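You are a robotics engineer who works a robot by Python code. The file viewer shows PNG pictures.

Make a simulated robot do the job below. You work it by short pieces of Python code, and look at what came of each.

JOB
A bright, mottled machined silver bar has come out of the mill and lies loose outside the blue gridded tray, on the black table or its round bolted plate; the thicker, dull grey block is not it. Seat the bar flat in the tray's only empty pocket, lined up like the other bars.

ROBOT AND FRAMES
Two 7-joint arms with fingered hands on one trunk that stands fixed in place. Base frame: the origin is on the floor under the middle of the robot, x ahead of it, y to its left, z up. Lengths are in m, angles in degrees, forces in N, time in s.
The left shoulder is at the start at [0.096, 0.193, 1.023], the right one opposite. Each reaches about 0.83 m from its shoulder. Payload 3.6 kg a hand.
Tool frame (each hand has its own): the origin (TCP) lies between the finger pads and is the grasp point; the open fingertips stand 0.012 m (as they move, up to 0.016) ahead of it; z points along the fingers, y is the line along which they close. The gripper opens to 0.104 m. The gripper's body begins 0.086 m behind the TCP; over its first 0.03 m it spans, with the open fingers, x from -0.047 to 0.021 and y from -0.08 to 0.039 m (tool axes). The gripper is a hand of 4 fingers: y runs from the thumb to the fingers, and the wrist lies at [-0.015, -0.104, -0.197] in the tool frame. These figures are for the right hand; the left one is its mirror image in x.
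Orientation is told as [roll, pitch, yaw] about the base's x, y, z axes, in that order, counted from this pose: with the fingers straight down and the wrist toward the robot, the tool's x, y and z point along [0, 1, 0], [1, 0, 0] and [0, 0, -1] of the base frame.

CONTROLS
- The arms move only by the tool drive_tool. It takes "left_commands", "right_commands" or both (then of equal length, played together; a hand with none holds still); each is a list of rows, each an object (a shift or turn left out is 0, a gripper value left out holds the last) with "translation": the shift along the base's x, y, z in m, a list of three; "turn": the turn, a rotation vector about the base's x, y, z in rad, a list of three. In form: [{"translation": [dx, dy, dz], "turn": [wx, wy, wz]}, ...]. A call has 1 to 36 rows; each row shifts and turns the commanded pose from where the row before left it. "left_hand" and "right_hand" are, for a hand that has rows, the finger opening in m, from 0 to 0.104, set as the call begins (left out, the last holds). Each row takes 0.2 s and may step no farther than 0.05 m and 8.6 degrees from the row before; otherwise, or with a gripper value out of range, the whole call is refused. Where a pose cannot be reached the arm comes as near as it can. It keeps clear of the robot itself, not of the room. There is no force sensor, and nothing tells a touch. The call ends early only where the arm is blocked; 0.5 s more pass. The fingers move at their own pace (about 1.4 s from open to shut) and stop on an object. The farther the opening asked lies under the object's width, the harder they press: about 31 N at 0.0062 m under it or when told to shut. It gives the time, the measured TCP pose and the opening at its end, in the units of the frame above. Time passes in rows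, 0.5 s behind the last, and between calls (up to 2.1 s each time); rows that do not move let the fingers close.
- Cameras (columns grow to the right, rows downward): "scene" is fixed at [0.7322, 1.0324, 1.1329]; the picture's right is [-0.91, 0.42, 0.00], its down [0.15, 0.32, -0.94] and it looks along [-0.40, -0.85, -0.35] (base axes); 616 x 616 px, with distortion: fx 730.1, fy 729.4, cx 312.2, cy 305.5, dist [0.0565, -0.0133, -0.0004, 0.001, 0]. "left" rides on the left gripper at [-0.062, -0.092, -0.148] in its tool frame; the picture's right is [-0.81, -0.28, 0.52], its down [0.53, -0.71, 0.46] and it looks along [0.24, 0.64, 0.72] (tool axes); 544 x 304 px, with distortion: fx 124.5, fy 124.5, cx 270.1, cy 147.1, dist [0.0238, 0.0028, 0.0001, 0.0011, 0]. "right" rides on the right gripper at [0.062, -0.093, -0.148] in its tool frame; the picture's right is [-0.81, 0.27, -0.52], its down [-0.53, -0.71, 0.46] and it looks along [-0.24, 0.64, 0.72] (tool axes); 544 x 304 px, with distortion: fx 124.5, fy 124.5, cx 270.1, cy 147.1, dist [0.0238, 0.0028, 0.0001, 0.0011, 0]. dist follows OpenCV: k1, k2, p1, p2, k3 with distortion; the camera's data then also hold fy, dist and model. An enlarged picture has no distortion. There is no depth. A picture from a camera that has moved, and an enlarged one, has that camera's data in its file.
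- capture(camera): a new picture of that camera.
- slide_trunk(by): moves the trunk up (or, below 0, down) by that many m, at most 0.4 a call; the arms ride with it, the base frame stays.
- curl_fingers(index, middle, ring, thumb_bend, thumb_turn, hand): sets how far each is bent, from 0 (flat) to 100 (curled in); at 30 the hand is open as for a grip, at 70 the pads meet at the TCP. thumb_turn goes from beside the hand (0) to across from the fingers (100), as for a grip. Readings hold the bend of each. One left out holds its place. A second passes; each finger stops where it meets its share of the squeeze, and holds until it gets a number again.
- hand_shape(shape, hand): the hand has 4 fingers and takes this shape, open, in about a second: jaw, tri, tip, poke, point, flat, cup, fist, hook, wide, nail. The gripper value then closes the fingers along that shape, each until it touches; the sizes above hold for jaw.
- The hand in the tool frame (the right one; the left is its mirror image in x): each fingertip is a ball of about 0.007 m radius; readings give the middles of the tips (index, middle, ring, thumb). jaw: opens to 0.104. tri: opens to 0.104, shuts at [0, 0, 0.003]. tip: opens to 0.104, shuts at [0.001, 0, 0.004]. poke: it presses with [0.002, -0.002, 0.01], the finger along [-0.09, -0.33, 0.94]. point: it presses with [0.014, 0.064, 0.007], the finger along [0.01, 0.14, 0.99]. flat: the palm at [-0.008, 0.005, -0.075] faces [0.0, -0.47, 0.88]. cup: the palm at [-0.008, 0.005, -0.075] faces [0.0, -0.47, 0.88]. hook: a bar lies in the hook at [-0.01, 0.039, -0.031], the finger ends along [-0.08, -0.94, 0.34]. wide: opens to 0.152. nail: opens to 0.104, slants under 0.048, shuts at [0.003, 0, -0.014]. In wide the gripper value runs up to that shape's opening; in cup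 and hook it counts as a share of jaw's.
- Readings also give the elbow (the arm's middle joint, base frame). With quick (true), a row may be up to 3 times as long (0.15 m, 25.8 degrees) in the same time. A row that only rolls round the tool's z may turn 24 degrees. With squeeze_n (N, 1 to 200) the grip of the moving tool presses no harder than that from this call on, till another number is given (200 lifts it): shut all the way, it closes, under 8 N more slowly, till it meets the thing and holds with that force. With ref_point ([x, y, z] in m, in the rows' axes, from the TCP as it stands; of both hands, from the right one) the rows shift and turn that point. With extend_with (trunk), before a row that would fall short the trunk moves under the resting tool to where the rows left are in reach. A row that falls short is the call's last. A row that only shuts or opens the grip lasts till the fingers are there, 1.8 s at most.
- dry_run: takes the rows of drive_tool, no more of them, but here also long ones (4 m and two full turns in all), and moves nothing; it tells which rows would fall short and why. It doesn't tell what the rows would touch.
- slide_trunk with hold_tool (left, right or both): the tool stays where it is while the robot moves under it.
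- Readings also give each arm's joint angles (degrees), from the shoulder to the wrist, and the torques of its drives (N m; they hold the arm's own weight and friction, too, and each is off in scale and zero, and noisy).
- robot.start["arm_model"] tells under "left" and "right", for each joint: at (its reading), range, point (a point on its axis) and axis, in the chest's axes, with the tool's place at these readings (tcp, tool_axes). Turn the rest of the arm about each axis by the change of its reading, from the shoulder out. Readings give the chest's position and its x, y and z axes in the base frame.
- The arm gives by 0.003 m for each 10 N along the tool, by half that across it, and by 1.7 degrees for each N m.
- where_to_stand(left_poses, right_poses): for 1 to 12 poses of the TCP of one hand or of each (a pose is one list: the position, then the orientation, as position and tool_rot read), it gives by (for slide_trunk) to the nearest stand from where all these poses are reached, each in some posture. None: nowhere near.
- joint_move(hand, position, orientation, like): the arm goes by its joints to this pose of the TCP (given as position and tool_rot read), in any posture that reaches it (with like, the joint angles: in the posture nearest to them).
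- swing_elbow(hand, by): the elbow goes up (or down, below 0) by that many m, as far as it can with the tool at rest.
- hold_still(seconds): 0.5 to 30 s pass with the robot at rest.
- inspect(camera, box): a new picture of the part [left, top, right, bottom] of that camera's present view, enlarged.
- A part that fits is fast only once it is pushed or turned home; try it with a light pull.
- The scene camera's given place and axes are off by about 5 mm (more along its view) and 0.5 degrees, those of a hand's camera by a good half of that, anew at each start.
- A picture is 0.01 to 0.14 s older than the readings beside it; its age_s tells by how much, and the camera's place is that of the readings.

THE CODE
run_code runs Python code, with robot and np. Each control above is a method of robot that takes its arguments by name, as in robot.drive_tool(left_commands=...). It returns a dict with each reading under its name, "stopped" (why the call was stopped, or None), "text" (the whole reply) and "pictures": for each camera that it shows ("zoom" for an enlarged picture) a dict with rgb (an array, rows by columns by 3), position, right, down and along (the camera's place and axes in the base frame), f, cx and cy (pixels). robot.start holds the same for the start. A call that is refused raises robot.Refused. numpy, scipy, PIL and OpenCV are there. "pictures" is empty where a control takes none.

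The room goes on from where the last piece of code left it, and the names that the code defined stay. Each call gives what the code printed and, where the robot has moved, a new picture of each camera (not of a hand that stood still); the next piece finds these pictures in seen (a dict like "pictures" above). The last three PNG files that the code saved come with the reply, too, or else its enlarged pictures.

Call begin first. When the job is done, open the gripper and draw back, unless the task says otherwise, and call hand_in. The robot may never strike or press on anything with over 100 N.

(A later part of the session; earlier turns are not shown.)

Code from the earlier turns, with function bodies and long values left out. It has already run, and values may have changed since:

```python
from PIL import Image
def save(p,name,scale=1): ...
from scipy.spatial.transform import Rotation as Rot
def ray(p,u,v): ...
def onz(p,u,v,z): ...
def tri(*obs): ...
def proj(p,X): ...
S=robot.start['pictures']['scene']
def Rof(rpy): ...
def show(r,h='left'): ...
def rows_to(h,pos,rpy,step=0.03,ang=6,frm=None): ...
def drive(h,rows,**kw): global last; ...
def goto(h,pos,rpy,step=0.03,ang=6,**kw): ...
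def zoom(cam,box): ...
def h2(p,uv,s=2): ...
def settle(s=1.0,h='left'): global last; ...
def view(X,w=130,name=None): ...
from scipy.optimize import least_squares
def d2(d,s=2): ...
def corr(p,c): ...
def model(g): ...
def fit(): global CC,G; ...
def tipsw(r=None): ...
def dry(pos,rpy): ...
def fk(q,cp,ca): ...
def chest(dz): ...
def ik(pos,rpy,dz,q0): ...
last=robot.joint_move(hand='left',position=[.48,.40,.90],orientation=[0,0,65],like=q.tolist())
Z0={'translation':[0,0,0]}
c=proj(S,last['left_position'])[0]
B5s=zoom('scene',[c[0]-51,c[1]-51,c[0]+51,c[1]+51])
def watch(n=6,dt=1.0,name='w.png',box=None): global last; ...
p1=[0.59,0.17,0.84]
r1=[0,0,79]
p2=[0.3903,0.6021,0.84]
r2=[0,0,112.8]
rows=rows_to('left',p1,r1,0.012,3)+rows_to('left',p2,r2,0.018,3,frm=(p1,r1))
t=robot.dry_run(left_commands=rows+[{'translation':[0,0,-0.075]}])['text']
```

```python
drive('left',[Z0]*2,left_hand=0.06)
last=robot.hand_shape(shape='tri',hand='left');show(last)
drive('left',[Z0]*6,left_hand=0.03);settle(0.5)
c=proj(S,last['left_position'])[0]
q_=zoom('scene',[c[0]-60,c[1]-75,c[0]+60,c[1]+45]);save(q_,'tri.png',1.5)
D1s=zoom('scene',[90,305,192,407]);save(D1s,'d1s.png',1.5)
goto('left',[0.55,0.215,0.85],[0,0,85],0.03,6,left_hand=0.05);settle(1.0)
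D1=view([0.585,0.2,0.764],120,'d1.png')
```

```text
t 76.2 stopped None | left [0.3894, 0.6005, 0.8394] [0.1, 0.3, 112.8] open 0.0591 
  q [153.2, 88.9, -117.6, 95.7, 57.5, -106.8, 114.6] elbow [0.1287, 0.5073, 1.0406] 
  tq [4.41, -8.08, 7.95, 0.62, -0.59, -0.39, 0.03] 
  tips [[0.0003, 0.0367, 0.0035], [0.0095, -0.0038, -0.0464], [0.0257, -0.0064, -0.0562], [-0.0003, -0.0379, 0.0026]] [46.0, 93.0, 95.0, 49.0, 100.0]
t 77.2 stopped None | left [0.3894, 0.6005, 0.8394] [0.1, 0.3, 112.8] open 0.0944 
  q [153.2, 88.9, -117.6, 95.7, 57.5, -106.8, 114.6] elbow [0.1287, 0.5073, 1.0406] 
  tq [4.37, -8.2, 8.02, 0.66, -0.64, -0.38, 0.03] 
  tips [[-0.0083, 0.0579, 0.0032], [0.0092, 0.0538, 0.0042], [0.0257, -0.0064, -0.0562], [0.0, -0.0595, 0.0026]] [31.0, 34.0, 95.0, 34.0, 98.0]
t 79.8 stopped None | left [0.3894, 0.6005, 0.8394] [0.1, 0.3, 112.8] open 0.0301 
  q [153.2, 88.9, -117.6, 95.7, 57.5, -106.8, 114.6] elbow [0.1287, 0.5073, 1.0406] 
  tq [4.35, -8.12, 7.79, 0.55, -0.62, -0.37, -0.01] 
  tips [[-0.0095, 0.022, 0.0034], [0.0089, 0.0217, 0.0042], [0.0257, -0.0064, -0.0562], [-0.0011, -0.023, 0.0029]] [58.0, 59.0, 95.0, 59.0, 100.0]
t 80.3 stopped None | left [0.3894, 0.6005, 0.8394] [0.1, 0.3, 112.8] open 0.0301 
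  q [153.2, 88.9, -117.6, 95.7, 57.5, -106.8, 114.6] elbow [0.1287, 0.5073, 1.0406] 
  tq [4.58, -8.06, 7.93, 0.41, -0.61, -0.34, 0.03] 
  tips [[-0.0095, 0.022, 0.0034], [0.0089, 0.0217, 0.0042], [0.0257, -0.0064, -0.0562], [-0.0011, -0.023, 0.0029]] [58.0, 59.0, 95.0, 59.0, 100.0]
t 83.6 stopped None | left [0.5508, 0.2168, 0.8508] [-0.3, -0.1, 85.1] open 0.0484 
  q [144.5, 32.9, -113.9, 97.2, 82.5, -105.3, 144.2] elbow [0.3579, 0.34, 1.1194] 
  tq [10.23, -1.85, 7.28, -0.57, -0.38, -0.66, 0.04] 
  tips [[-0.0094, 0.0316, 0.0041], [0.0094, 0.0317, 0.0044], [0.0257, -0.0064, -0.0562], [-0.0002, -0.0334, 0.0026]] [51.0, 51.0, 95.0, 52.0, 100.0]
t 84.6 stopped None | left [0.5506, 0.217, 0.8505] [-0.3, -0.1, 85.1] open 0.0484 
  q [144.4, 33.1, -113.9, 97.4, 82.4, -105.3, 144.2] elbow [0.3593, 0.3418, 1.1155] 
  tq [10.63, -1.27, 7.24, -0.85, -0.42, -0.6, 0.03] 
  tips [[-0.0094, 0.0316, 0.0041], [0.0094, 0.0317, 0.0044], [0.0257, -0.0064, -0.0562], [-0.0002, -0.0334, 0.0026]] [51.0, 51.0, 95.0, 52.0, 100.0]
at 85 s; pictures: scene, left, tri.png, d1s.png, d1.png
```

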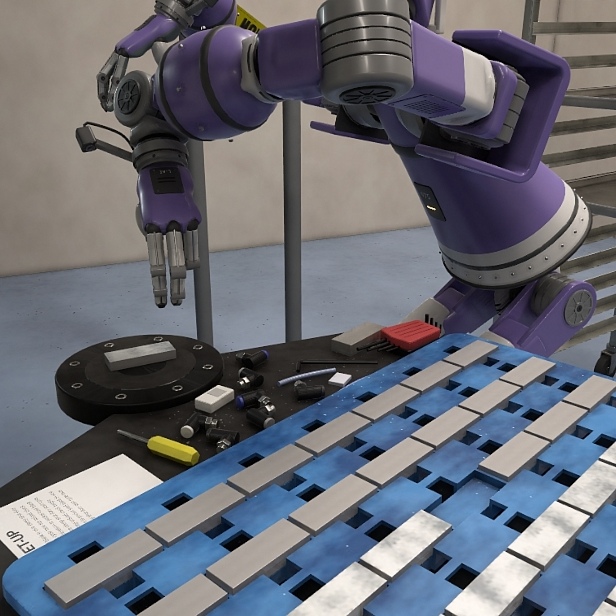

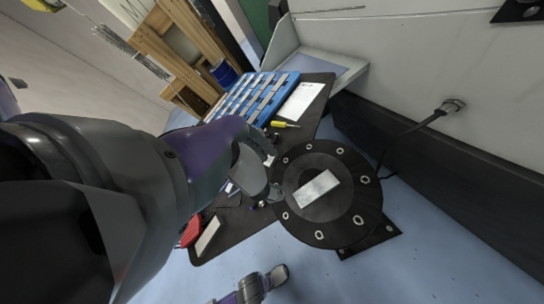

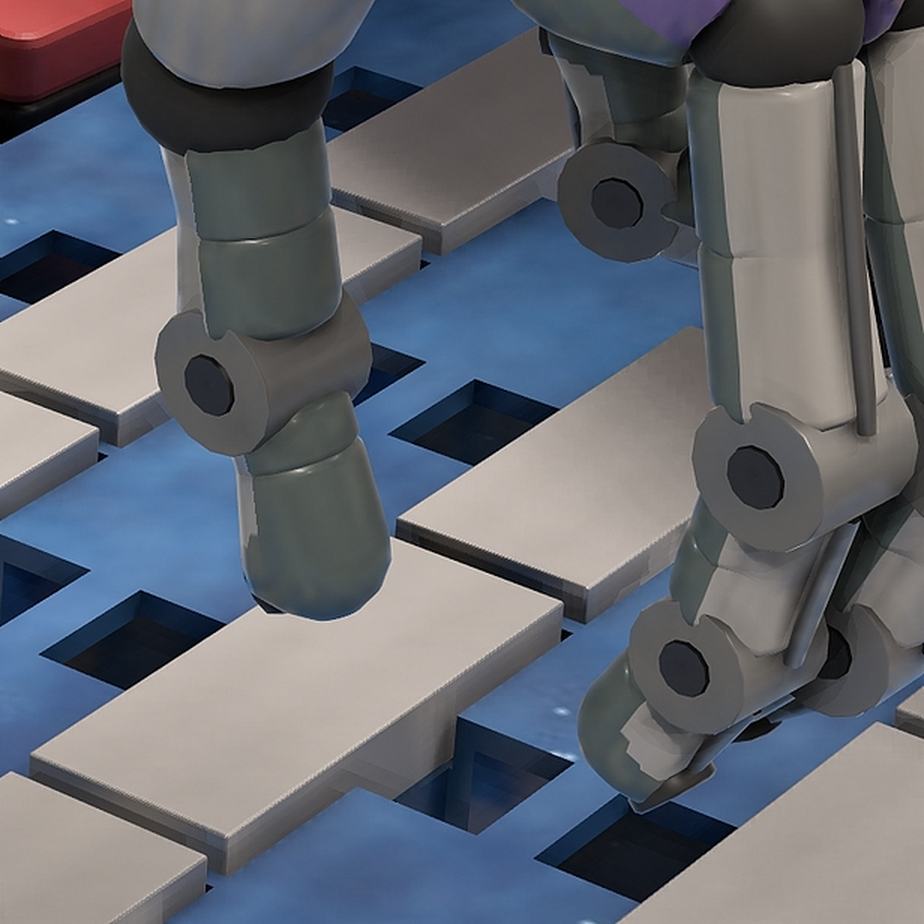

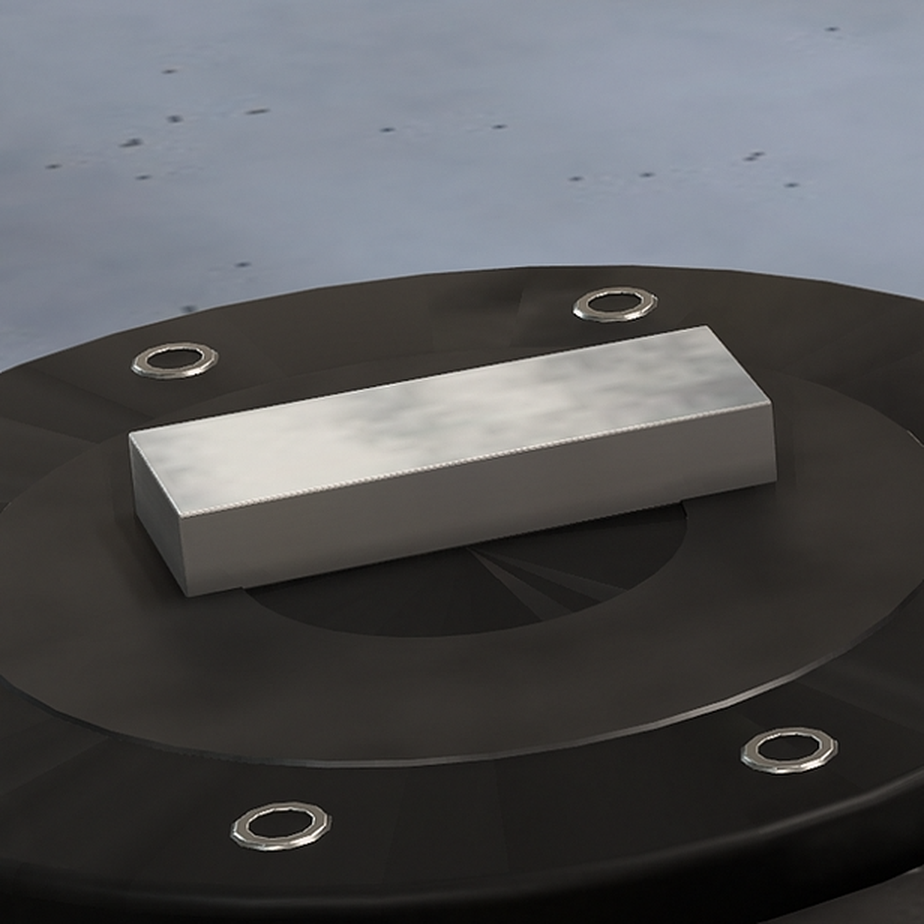

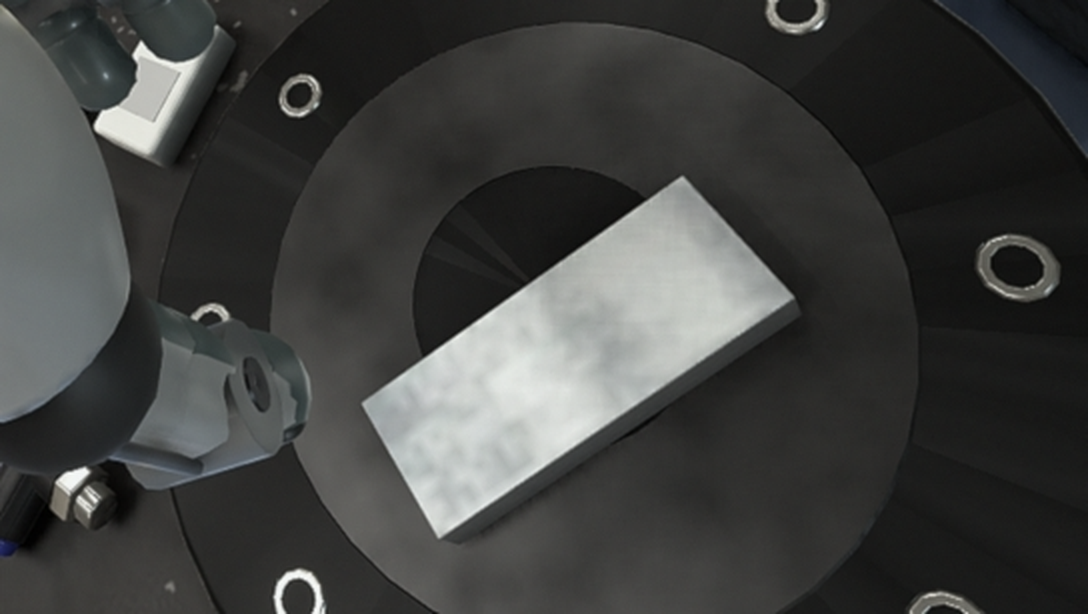

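```python
BL,BW,BT=G[12:15]
BP={}
for k,(e,s_) in dict(b1=(1,-1),b2=(-1,-1),b3=(-1,1),b4=(1,1)).items():
    BP[k]=np.array([e*BL/2,s_*BW/2,BT/2]);BP[k+'b']=np.array([e*BL/2,s_*BW/2,-BT/2])
def barfit(obs,x0):
    def res(v):
        Rb=Rot.from_euler('xyz',v[3:6],degrees=True).as_matrix();r=[]
        for i,(cam,p,d) in enumerate(obs):
            e=v[6+3*i:9+3*i]
            q=corr(p,CC[cam]+np.r_[e,0,0,0])
            r+=list((proj(q,np.array([v[:3]+Rb@BP[k] for k in d]))-np.array(list(d.values()))).ravel()/0.7)
            r+=list(e/(0.0003 if cam=='left' else 0.0004))
        return np.array(r)
    s=least_squares(res,np.r_[x0,np.zeros(3*len(obs))],x_scale=np.r_[[1e-3]*3,[1]*3,[1e-3]*3*len(obs)])
    sd=np.sqrt(np.diag(np.linalg.inv(s.jac.T@s.jac)))
    print('bar',s.x[:6],'sd',sd[:6],'rms',np.sqrt((s.fun**2).mean()).round(2),'cam shifts',s.x[6:]*1e3)
    return s.x[:6]
bp=barfit([('scene',D1s,d2(dict(b1=(128,433),b2=(707,325),b3=(771,402),b4=(180,517),b4b=(187,597),b3b=(777,480)),1.5)),
 ('left',D1,d2(dict(b3=(361,404),b4=(683,176),b1=(794,297),b2=(440,539),b1b=(801,314))))],[.585,.2,.759,0,0,0])
yawb=90+bp[5]
tgt=bp[:3]+Rof([0,0,yawb])@[0.0003,0.0006,0]
print(tgt,yawb)
if dry([tgt[0],tgt[1],0.765],[0,0,yawb]):
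    goto('left',[tgt[0],tgt[1],0.79],[0,0,yawb],0.02,5);settle(0.5)
    goto('left',[tgt[0],tgt[1],0.772],[0,0,yawb],0.006,5);settle(1.0)
    D2=view(bp[:3],120,'d2.png')
    c=proj(S,last['left_position'])[0]
    D2s=zoom('scene',[c[0]-51,c[1]-51,c[0]+51,c[1]+51]);save(D2s,'d2s.png',1.5)
```

```text
bar [ 0.5804  0.1921  0.7587 -0.3601 -0.0372  2.9872] sd [0.0003 0.0003 0.0004 0.2768 0.0974 0.1187] rms 0.45 cam shifts [-0.0591  0.09   -0.1557 -0.0391  0.0856 -0.0498]
[0.5801 0.1927 0.7587] 92.98718580775547
every row is in reach
left fingertips at the last pose, as now bent (base frame): [[0.587, 0.225, 0.762], [0.569, 0.224, 0.762], [0.556, 0.184, 0.822], [0.582, 0.159, 0.763]]
t 86.0 stopped None | left [0.5804, 0.1916, 0.79] [0.1, 0.1, 92.9] open 0.0484 
  q [137.2, 23.3, -116.3, 82.0, 84.3, -101.9, 148.2] elbow [0.3887, 0.2912, 1.0802] 
  tq [12.13, -0.86, 7.13, -0.7, -0.47, -0.52, 0.05] 
  tips [[-0.0094, 0.0316, 0.0041], [0.0094, 0.0317, 0.0044], [0.0257, -0.0064, -0.0562], [-0.0002, -0.0334, 0.0026]] [51.0, 51.0, 95.0, 52.0, 100.0]
t 86.5 stopped None | left [0.5805, 0.1917, 0.7903] [0.1, 0.1, 92.9] open 0.0484 
  q [137.3, 23.3, -116.2, 82.1, 84.3, -101.9, 148.3] elbow [0.3887, 0.2912, 1.0802] 
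  tq [11.82, -0.84, 6.33, -0.98, -0.39, -0.66, 0.04] 
  tips [[-0.0094, 0.0316, 0.0041], [0.0094, 0.0317, 0.0044], [0.0257, -0.0064, -0.0562], [-0.0002, -0.0334, 0.0026]] [51.0, 51.0, 95.0, 52.0, 100.0]
t 87.5 stopped None | left [0.5807, 0.1939, 0.7726] [0.1, 0.1, 92.9] open 0.0484 
  q [135.2, 23.0, -116.6, 81.4, 83.0, -100.6, 148.8] elbow [0.3886, 0.2888, 1.0683] 
  tq [11.49, -1.33, 6.47, -0.78, -0.42, -0.58, 0.04] 
  tips [[-0.0094, 0.0316, 0.0041], [0.0094, 0.0317, 0.0044], [0.0257, -0.0064, -0.0562], [-0.0002, -0.0334, 0.0026]] [51.0, 51.0, 95.0, 52.0, 100.0]
t 88.5 stopped None | left [0.5806, 0.1939, 0.7728] [0.1, 0.1, 92.9] open 0.0484 
  q [135.2, 23.0, -116.5, 81.5, 83.1, -100.6, 148.9] elbow [0.3886, 0.2888, 1.0683] 
  tq [11.81, -0.63, 6.37, -0.68, -0.36, -0.65, -0.01] 
  tips [[-0.0094, 0.0316, 0.0041], [0.0094, 0.0317, 0.0044], [0.0257, -0.0064, -0.0562], [-0.0002, -0.0334, 0.0026]] [51.0, 51.0, 95.0, 52.0, 100.0]
at 89 s; pictures: scene, left, d2.png, d2s.png
```

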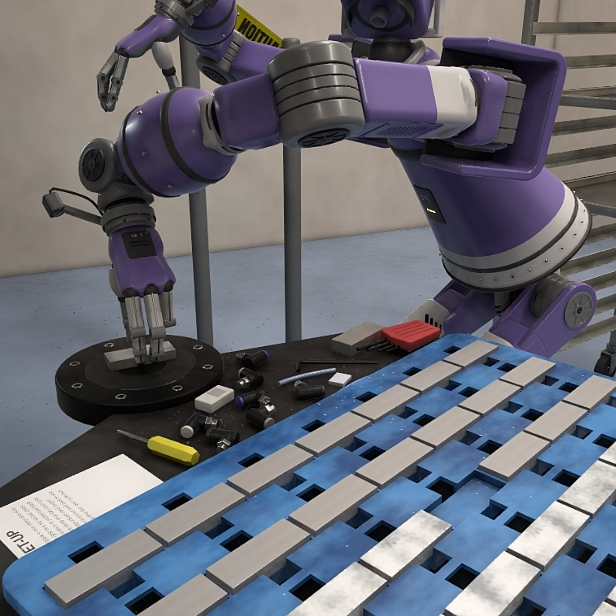

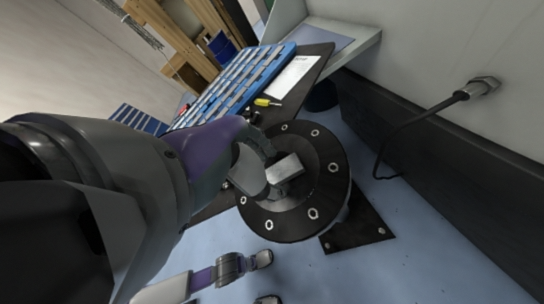

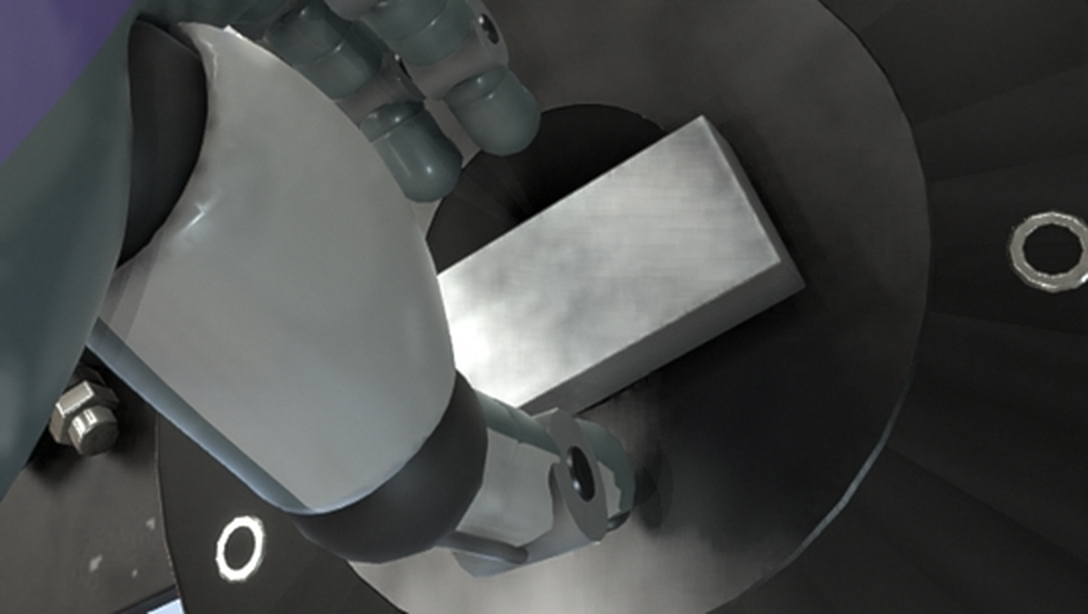

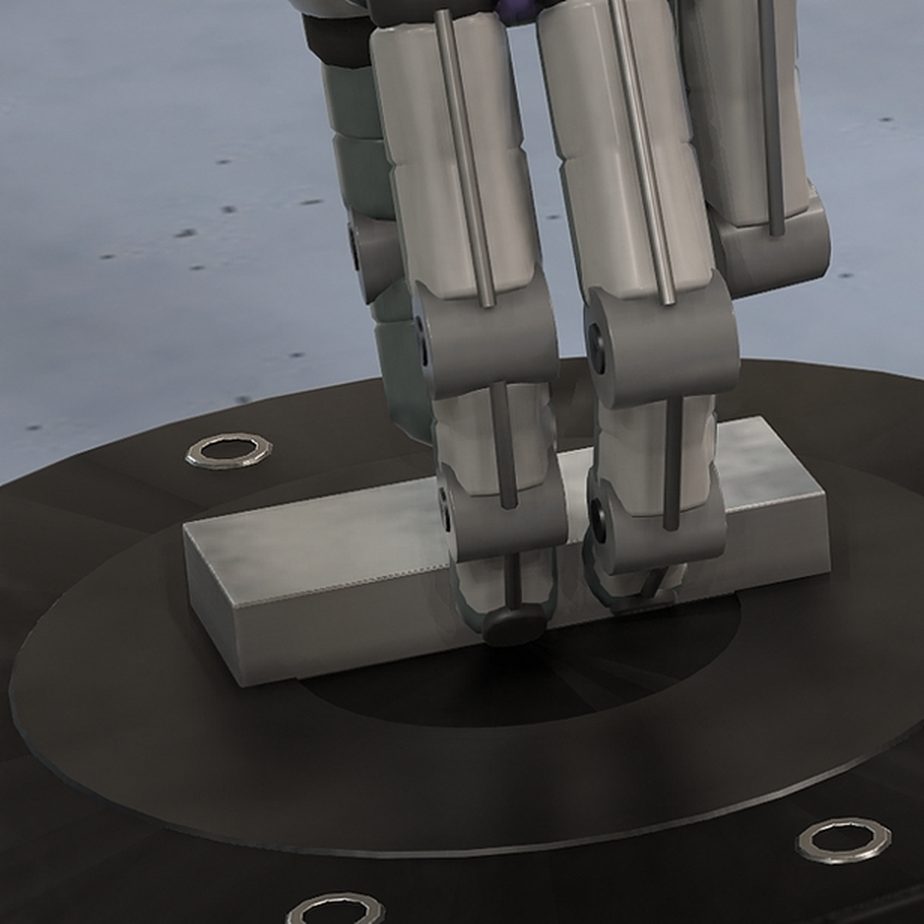

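```python
def nudge(d,w=(0,0,0),n=2,wait=0.5,**kw):
    global last
    rows=[{'translation':(np.array(d,float)/n).tolist(),'turn':(np.radians(w)/n).tolist()} for _ in range(n)]
    r=robot.drive_tool(left_commands=rows,**kw)
    last=robot.hold_still(seconds=wait) if wait else r
    print(last['clock'],r['stopped'],last['left_position'],last['left_tool_rot'],last['left_opening'],last['left_fingertips'])
    return last
ax=Rof([0,0,yawb])[:,0]   # tool x
nudge([-0.0003,-0.0010,-0.004],w=-2*ax,n=3,left_hand=0.042)
nudge([0,0,0.7651-last['left_position'][2]],n=3)
print(tipsw())
```

```text
90.1 None [0.5792, 0.1928, 0.7667] [0.1, -2.1, 93.0] 0.0424 [[-0.0089, 0.0274, 0.0034], [0.0094, 0.0277, 0.0039], [0.0248, -0.0064, -0.0547], [0.0004, -0.029, 0.0027]]
91.2 None [0.5783, 0.1911, 0.7672] [0.1, -2.1, 93.0] 0.0424 [[-0.0089, 0.0274, 0.0034], [0.0094, 0.0277, 0.0039], [0.0248, -0.0064, -0.0547], [0.0004, -0.029, 0.0027]]
[[0.5857 0.219  0.7648]
 [0.5674 0.2184 0.7643]
 [0.5541 0.1814 0.8217]
 [0.5794 0.1622 0.7634]]
at 91 s; pictures: scene, left
```

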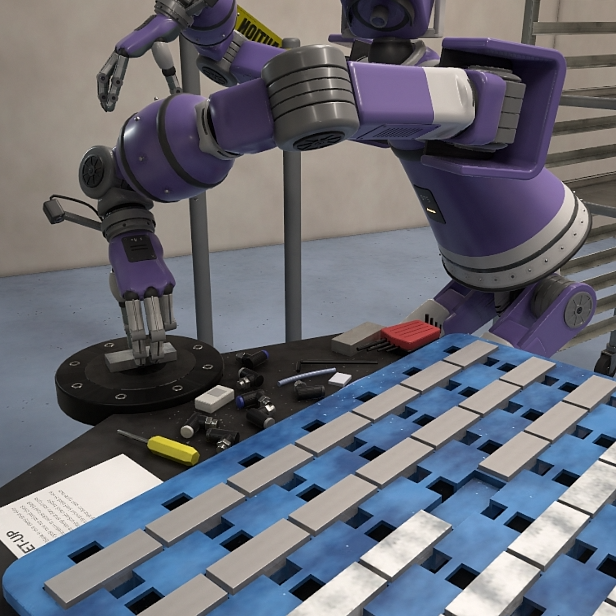

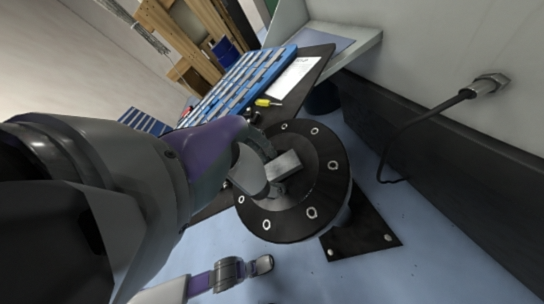

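```python
def servo(P,tol=0.0005,n=5,gain=0.8,**kw):
    for i in range(n):
        e=np.array(P)-last['left_position']
        if np.abs(e).max()<tol: break
        print(' cmd',(e*gain*1e3).round(1),end=' ')
        nudge(e*gain,n=3,wait=0.8,**kw);print('   chest',last['chest position'],last['left_joint angles'])
print(last['chest position'])
servo([0.5801,0.1927,0.7652],tol=0.0006,n=4)
```

```text
[0.0771, -0.0005, 1.0464]
 cmd [ 1.4  1.3 -1.6] 92.8 None [0.5792, 0.1932, 0.7664] [0.1, -2.1, 93.0] 0.0424 [[-0.0089, 0.0274, 0.0034], [0.0094, 0.0277, 0.0039], [0.0248, -0.0064, -0.0547], [0.0004, -0.029, 0.0027]]
   chest [0.0771, -0.0005, 1.0464] [134.1, 21.4, -117.3, 80.0, 82.1, -101.3, 149.2]
 cmd [ 0.7 -0.4 -1. ] 94.5 None [0.5791, 0.1932, 0.766] [0.1, -2.0, 92.9] 0.0427 [[-0.0089, 0.0274, 0.0034], [0.0094, 0.0277, 0.0039], [0.0248, -0.0064, -0.0547], [0.0004, -0.029, 0.0027]]
   chest [0.077, -0.0005, 1.0464] [134.1, 21.5, -117.3, 80.0, 82.1, -101.2, 149.2]
 cmd [ 0.8 -0.4 -0.6] 96.0 None [0.5815, 0.1924, 0.7645] [0.1, -1.9, 92.9] 0.0405 [[-0.0089, 0.0274, 0.0034], [0.0094, 0.0277, 0.0039], [0.0248, -0.0064, -0.0547], [-0.0005, -0.0288, 0.0027]]
   chest [0.0768, -0.0005, 1.0465] [134.0, 21.4, -117.2, 79.7, 82.1, -101.2, 149.0]
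 cmd [-1.1  0.2  0.6] 97.9 None [0.5813, 0.1914, 0.7655] [0.1, -1.9, 92.9] 0.0422 [[-0.0089, 0.0274, 0.0034], [0.0094, 0.0277, 0.0039], [0.0248, -0.0064, -0.0547], [0.0007, -0.0288, 0.0029]]
   chest [0.0769, -0.0005, 1.0464] [134.1, 21.5, -117.2, 80.1, 82.1, -101.2, 149.2]
at 98 s; pictures: scene
```

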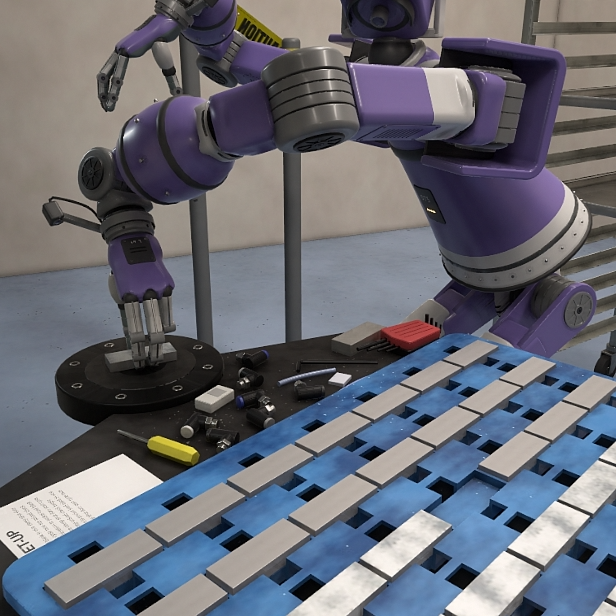

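```python
def both(tag,X=None,w=100,ws=51):
    X=last['left_position'] if X is None else X
    a=view(X,w,tag+'.png')
    c=proj(S,X)[0]
    b=zoom('scene',[c[0]-ws,c[1]-ws,c[0]+ws,c[1]+ws]);save(b,tag+'s.png',1.5)
    return a,b
nudge([0,0,0],n=8,wait=1.0,left_hand=0.0,squeeze_n=8)
for i in range(3): nudge([0,0,0],n=1,wait=1.0)
nudge([0,0,0.006],n=4,wait=1.0)
ims=watch(4,1.5)
E1,E1s=both('e1')
```

```text
101.2 None [0.5813, 0.1915, 0.7651] [0.1, -1.9, 92.9] 0.0261 [[-0.0078, 0.0188, 0.0041], [0.0095, 0.0189, 0.0034], [0.0247, -0.0053, -0.0651], [-0.0003, -0.0217, 0.0034]]
102.5 None [0.5813, 0.1915, 0.7651] [0.1, -1.9, 92.9] 0.0261 [[-0.0078, 0.0188, 0.0041], [0.0095, 0.0189, 0.0034], [0.0247, -0.0053, -0.0651], [-0.0003, -0.0217, 0.0034]]
103.8 None [0.5813, 0.1915, 0.7651] [0.1, -1.9, 92.9] 0.0261 [[-0.0078, 0.0188, 0.0041], [0.0095, 0.0189, 0.0034], [0.0247, -0.0053, -0.0651], [-0.0003, -0.0217, 0.0034]]
105.1 None [0.5813, 0.1915, 0.7651] [0.1, -1.9, 92.9] 0.0261 [[-0.0078, 0.0188, 0.0041], [0.0095, 0.0189, 0.0034], [0.0247, -0.0053, -0.0651], [-0.0003, -0.0217, 0.0034]]
107.2 None [0.5797, 0.1931, 0.7705] [0.2, -2.1, 93.0] 0.0242 [[-0.0095, 0.0173, 0.0036], [0.0095, 0.0189, 0.0034], [0.0242, -0.0038, -0.0666], [-0.0003, -0.0217, 0.0034]]
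108.7 0.0242 [-0.0095, 0.0173, 0.0036] [-0.0003, -0.0217, 0.0034] [61.0, 61.0, 100.0, 60.0, 100.0] [0.5797, 0.1931, 0.7705]
110.2 0.0242 [-0.0095, 0.0173, 0.0036] [-0.0003, -0.0217, 0.0034] [61.0, 61.0, 100.0, 60.0, 100.0] [0.5797, 0.1931, 0.7705]
111.7 0.0247 [-0.0095, 0.0173, 0.0036] [-0.0003, -0.0217, 0.0034] [61.0, 61.0, 100.0, 60.0, 100.0] [0.5797, 0.1931, 0.7705]
113.2 0.0247 [-0.0095, 0.0173, 0.0036] [-0.0003, -0.0217, 0.0034] [61.0, 61.0, 100.0, 60.0, 100.0] [0.5797, 0.1931, 0.7705]
at 113 s; pictures: scene, left, w.png, e1.png, e1s.png
```

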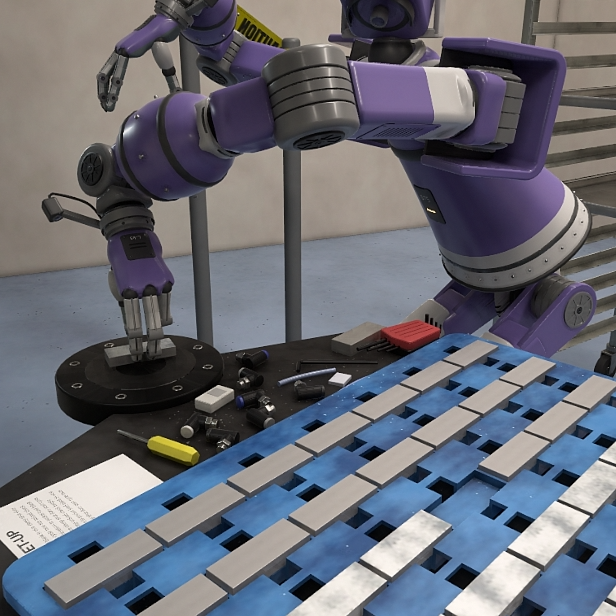

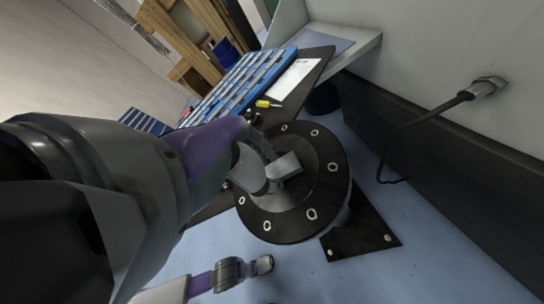

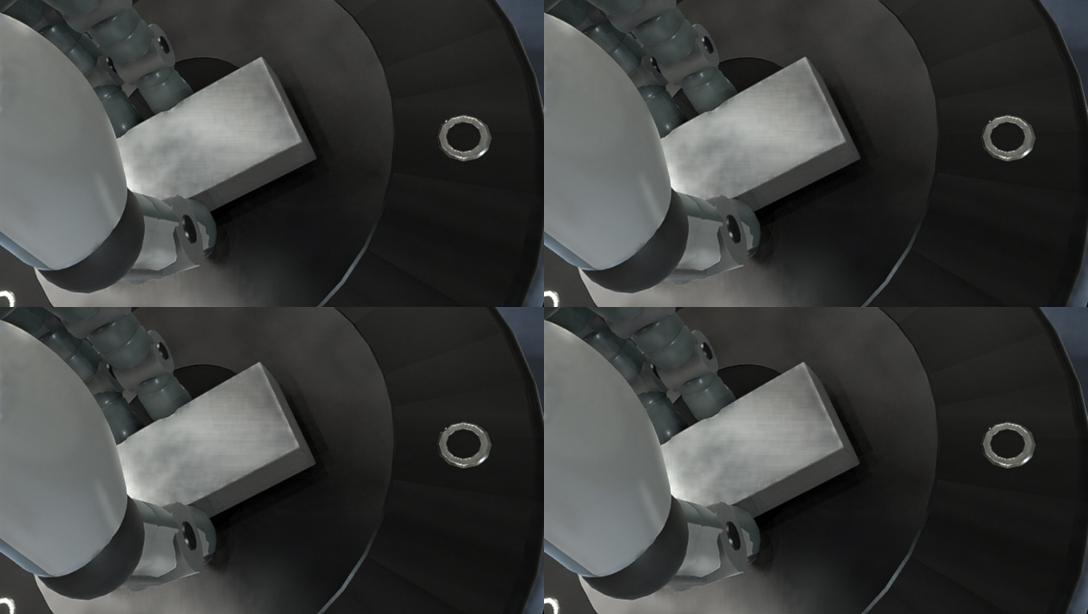

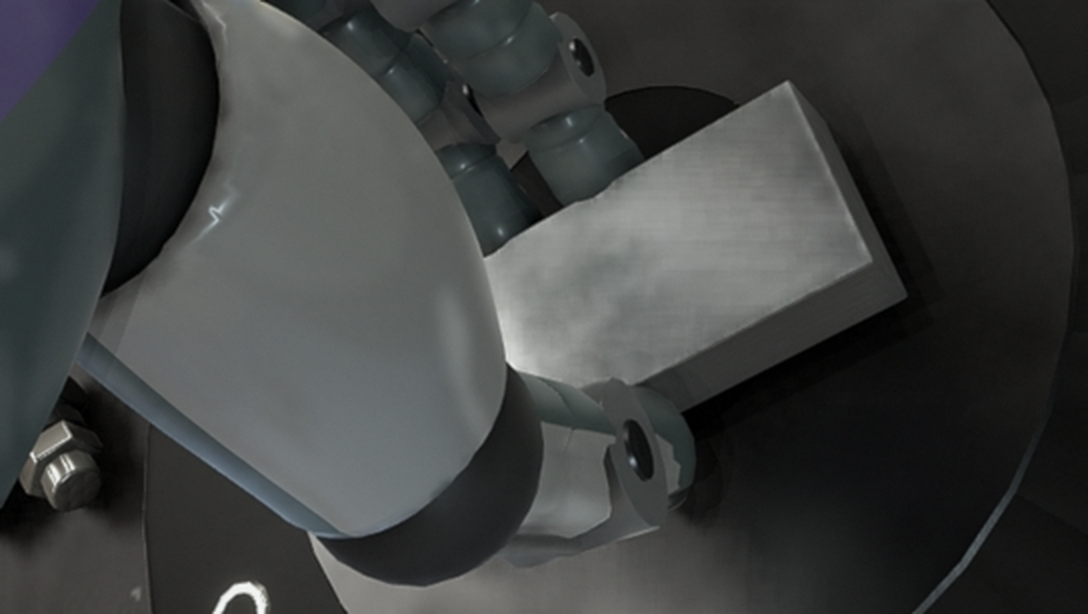

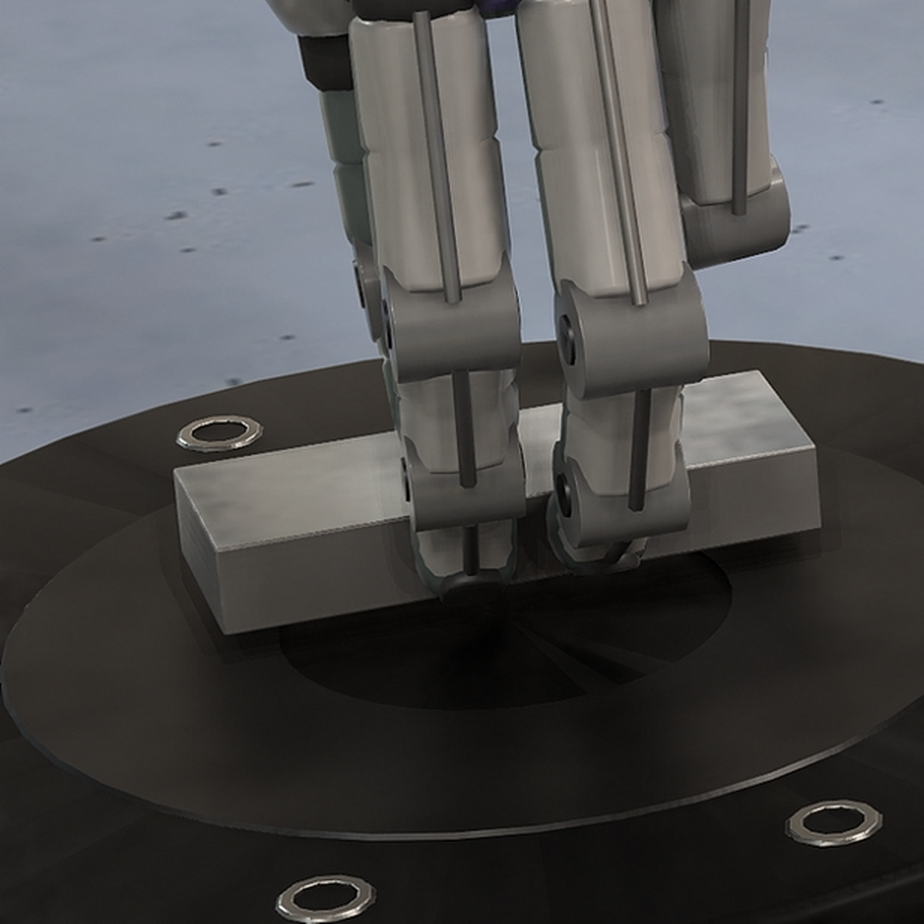

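```python
def handpic(): return np.asarray(zoom('left',[250,140,340,200])['rgb'])
def grid(ims,name='w.png'):
    ims=list(ims)
    while len(ims)%2: ims.append(ims[-1]*0)
    Image.fromarray(np.vstack([np.hstack(ims[i:i+2]) for i in range(0,len(ims),2)]).astype(np.uint8)).save(name)
ims=[handpic()]
nudge([0,0,0.006],n=2,wait=0.5);ims.append(handpic())
T=lambda x,y,z=0:{'translation':[x,y,z]}
for k in range(2):
    rows=[T(0,.012),T(0,.012),T(0,0),T(0,-.015),T(0,-.015),T(0,-.01),T(0,0),T(0,.016),T(-.012,0),T(-.012,0),T(0,0),T(.012,0),T(.012,0)]
    drive('left',rows);ims.append(handpic())
last=robot.hold_still(seconds=5);ims.append(handpic())
last=robot.hold_still(seconds=10);ims.append(handpic());show(last)
grid(ims)
```

```text
114.4 None [0.5805, 0.193, 0.7758] [0.2, -2.1, 93.0] 0.0248 [[-0.0095, 0.0173, 0.0036], [0.0085, 0.0198, 0.0029], [0.0242, -0.0038, -0.0666], [-0.0003, -0.0217, 0.0034]]
t 117.4 stopped None | left [0.5809, 0.193, 0.7763] [0.3, -2.1, 93.0] open 0.0248 
  q [132.9, 21.6, -115.7, 79.3, 81.1, -102.4, 148.4] elbow [0.3913, 0.2823, 1.0705] 
  tq [12.01, -0.87, 6.57, -0.33, -0.51, -0.67, 0.05] 
  tips [[-0.0095, 0.0173, 0.0036], [0.0085, 0.0198, 0.0029], [0.0242, -0.0038, -0.0666], [-0.0003, -0.0217, 0.0034]] [61.0, 61.0, 100.0, 60.0, 100.0]
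t 120.5 stopped None | left [0.5803, 0.1928, 0.7765] [0.2, -2.1, 93.0] open 0.0248 
  q [133.2, 21.7, -115.8, 79.7, 81.3, -102.5, 148.6] elbow [0.3905, 0.2809, 1.0703] 
  tq [12.19, -0.31, 6.59, -0.58, -0.56, -0.63, 0.05] 
  tips [[-0.0095, 0.0173, 0.0036], [0.0085, 0.0198, 0.0029], [0.0242, -0.0038, -0.0666], [-0.0003, -0.0217, 0.0034]] [61.0, 61.0, 100.0, 60.0, 100.0]
t 135.5 stopped None | left [0.5803, 0.1928, 0.7762] [0.2, -2.1, 93.0] open 0.0237 
  q [133.2, 21.7, -115.8, 79.7, 81.2, -102.4, 148.7] elbow [0.3905, 0.2809, 1.0703] 
  tq [12.19, -1.03, 6.52, -0.79, -0.42, -0.73, 0.04] 
  tips [[-0.0095, 0.0173, 0.0036], [0.0087, 0.019, 0.0037], [0.0242, -0.0038, -0.0666], [-0.0003, -0.0217, 0.0034]] [62.0, 61.0, 100.0, 60.0, 100.0]
at 135 s; pictures: scene, left, w.png
```

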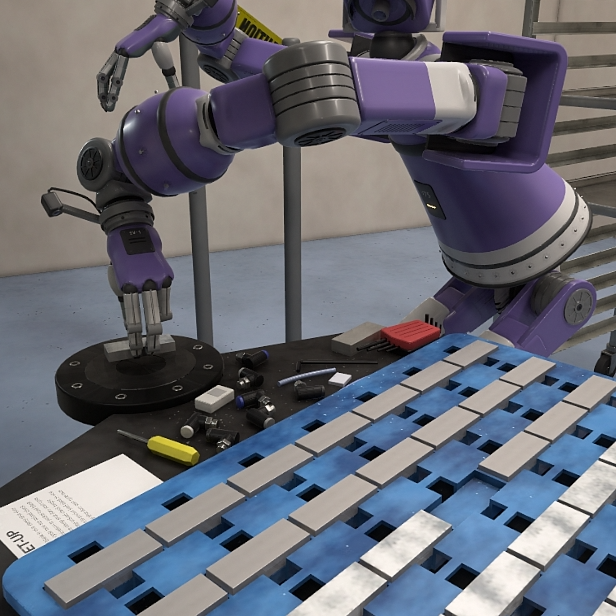

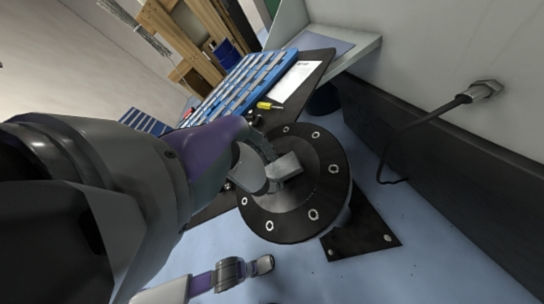

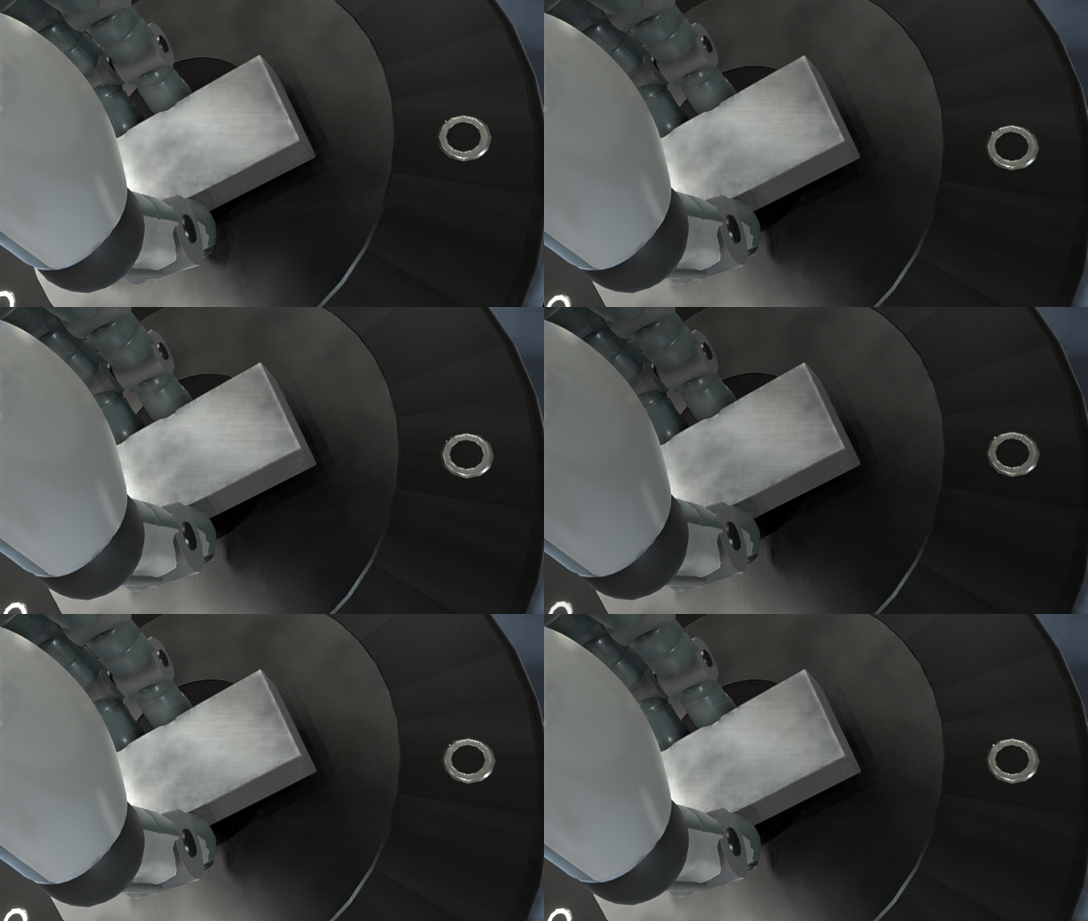

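```python
ims=[]
way=[([0.578,0.195,0.805],[0,-2,93],0.006),([0.49,0.39,0.805],[0,-2,102],0.014),([0.3903,0.6021,0.805],[0,-2,112.8],0.014)]
rows=[];frm=None
for P,r_,st in way:
    rows+=rows_to('left',P,r_,0.04,3,frm=frm);frm=(P,r_)
t=robot.dry_run(left_commands=rows+[T(0,0,-0.04)])['text'];print(t)
if t.startswith('every'):
    for P,r_,st in way:
        goto('left',P,r_,st,3);ims.append(handpic())
        if last['left_opening']<0.02 or last['stopped']: print('STOP');break
    settle(1.0);grid(ims)
    F1,F1s=both('f1',w=110,ws=60);F1r=last
```

```text
every row is in reach
left fingertips at the last pose, as now bent (base frame): [[0.392, 0.622, 0.762], [0.376, 0.617, 0.762], [0.37, 0.587, 0.831], [0.399, 0.582, 0.762]]
t 136.9 stopped None | left [0.579, 0.1938, 0.8058] [0.2, -2.1, 93.0] open 0.0237 
  q [136.6, 22.8, -115.4, 81.6, 83.2, -104.4, 148.0] elbow [0.387, 0.2874, 1.0875] 
  tq [12.07, -1.55, 6.7, -1.1, -0.41, -0.74, 0.0] 
  tips [[-0.0095, 0.0173, 0.0036], [0.0087, 0.019, 0.0037], [0.0242, -0.0038, -0.0666], [-0.0003, -0.0217, 0.0034]] [62.0, 61.0, 100.0, 60.0, 100.0]
t 140.6 stopped None | left [0.4884, 0.3921, 0.8062] [0.0, -1.8, 101.8] open 0.0243 
  q [142.2, 57.8, -121.1, 103.3, 72.8, -103.7, 144.9] elbow [0.2749, 0.4426, 1.0906] 
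  tq [9.02, -3.04, 7.57, 0.06, -0.5, -0.75, -0.01] 
  tips [[-0.0095, 0.0173, 0.0036], [0.0088, 0.0192, 0.0032], [0.0242, -0.0038, -0.0666], [-0.0003, -0.0217, 0.0034]] [61.0, 61.0, 100.0, 60.0, 100.0]
t 144.5 stopped None | left [0.3908, 0.6044, 0.8039] [-0.4, -2.1, 113.0] open 0.0237 
  q [143.3, 87.4, -117.1, 95.1, 56.2, -100.5, 120.4] elbow [0.1336, 0.5018, 1.0454] 
  tq [4.56, -6.47, 7.85, 0.7, -0.81, -0.51, 0.05] 
  tips [[-0.0095, 0.0173, 0.0036], [0.0088, 0.0192, 0.0032], [0.0242, -0.0038, -0.0666], [-0.0003, -0.0217, 0.0034]] [61.0, 61.0, 100.0, 61.0, 100.0]
t 145.5 stopped None | left [0.3908, 0.6041, 0.8039] [-0.6, -2.1, 113.0] open 0.0234 
  q [143.3, 87.4, -117.2, 95.2, 56.2, -100.6, 120.5] elbow [0.1336, 0.5018, 1.0454] 
  tq [4.85, -5.76, 8.05, 0.41, -0.71, -0.45, 0.05] 
  tips [[-0.0095, 0.0173, 0.0036], [0.0088, 0.0192, 0.0032], [0.0242, -0.0038, -0.0666], [-0.0003, -0.0217, 0.0034]] [61.0, 61.0, 100.0, 61.0, 100.0]
at 145 s; pictures: scene, left, w.png, f1.png, f1s.png
```

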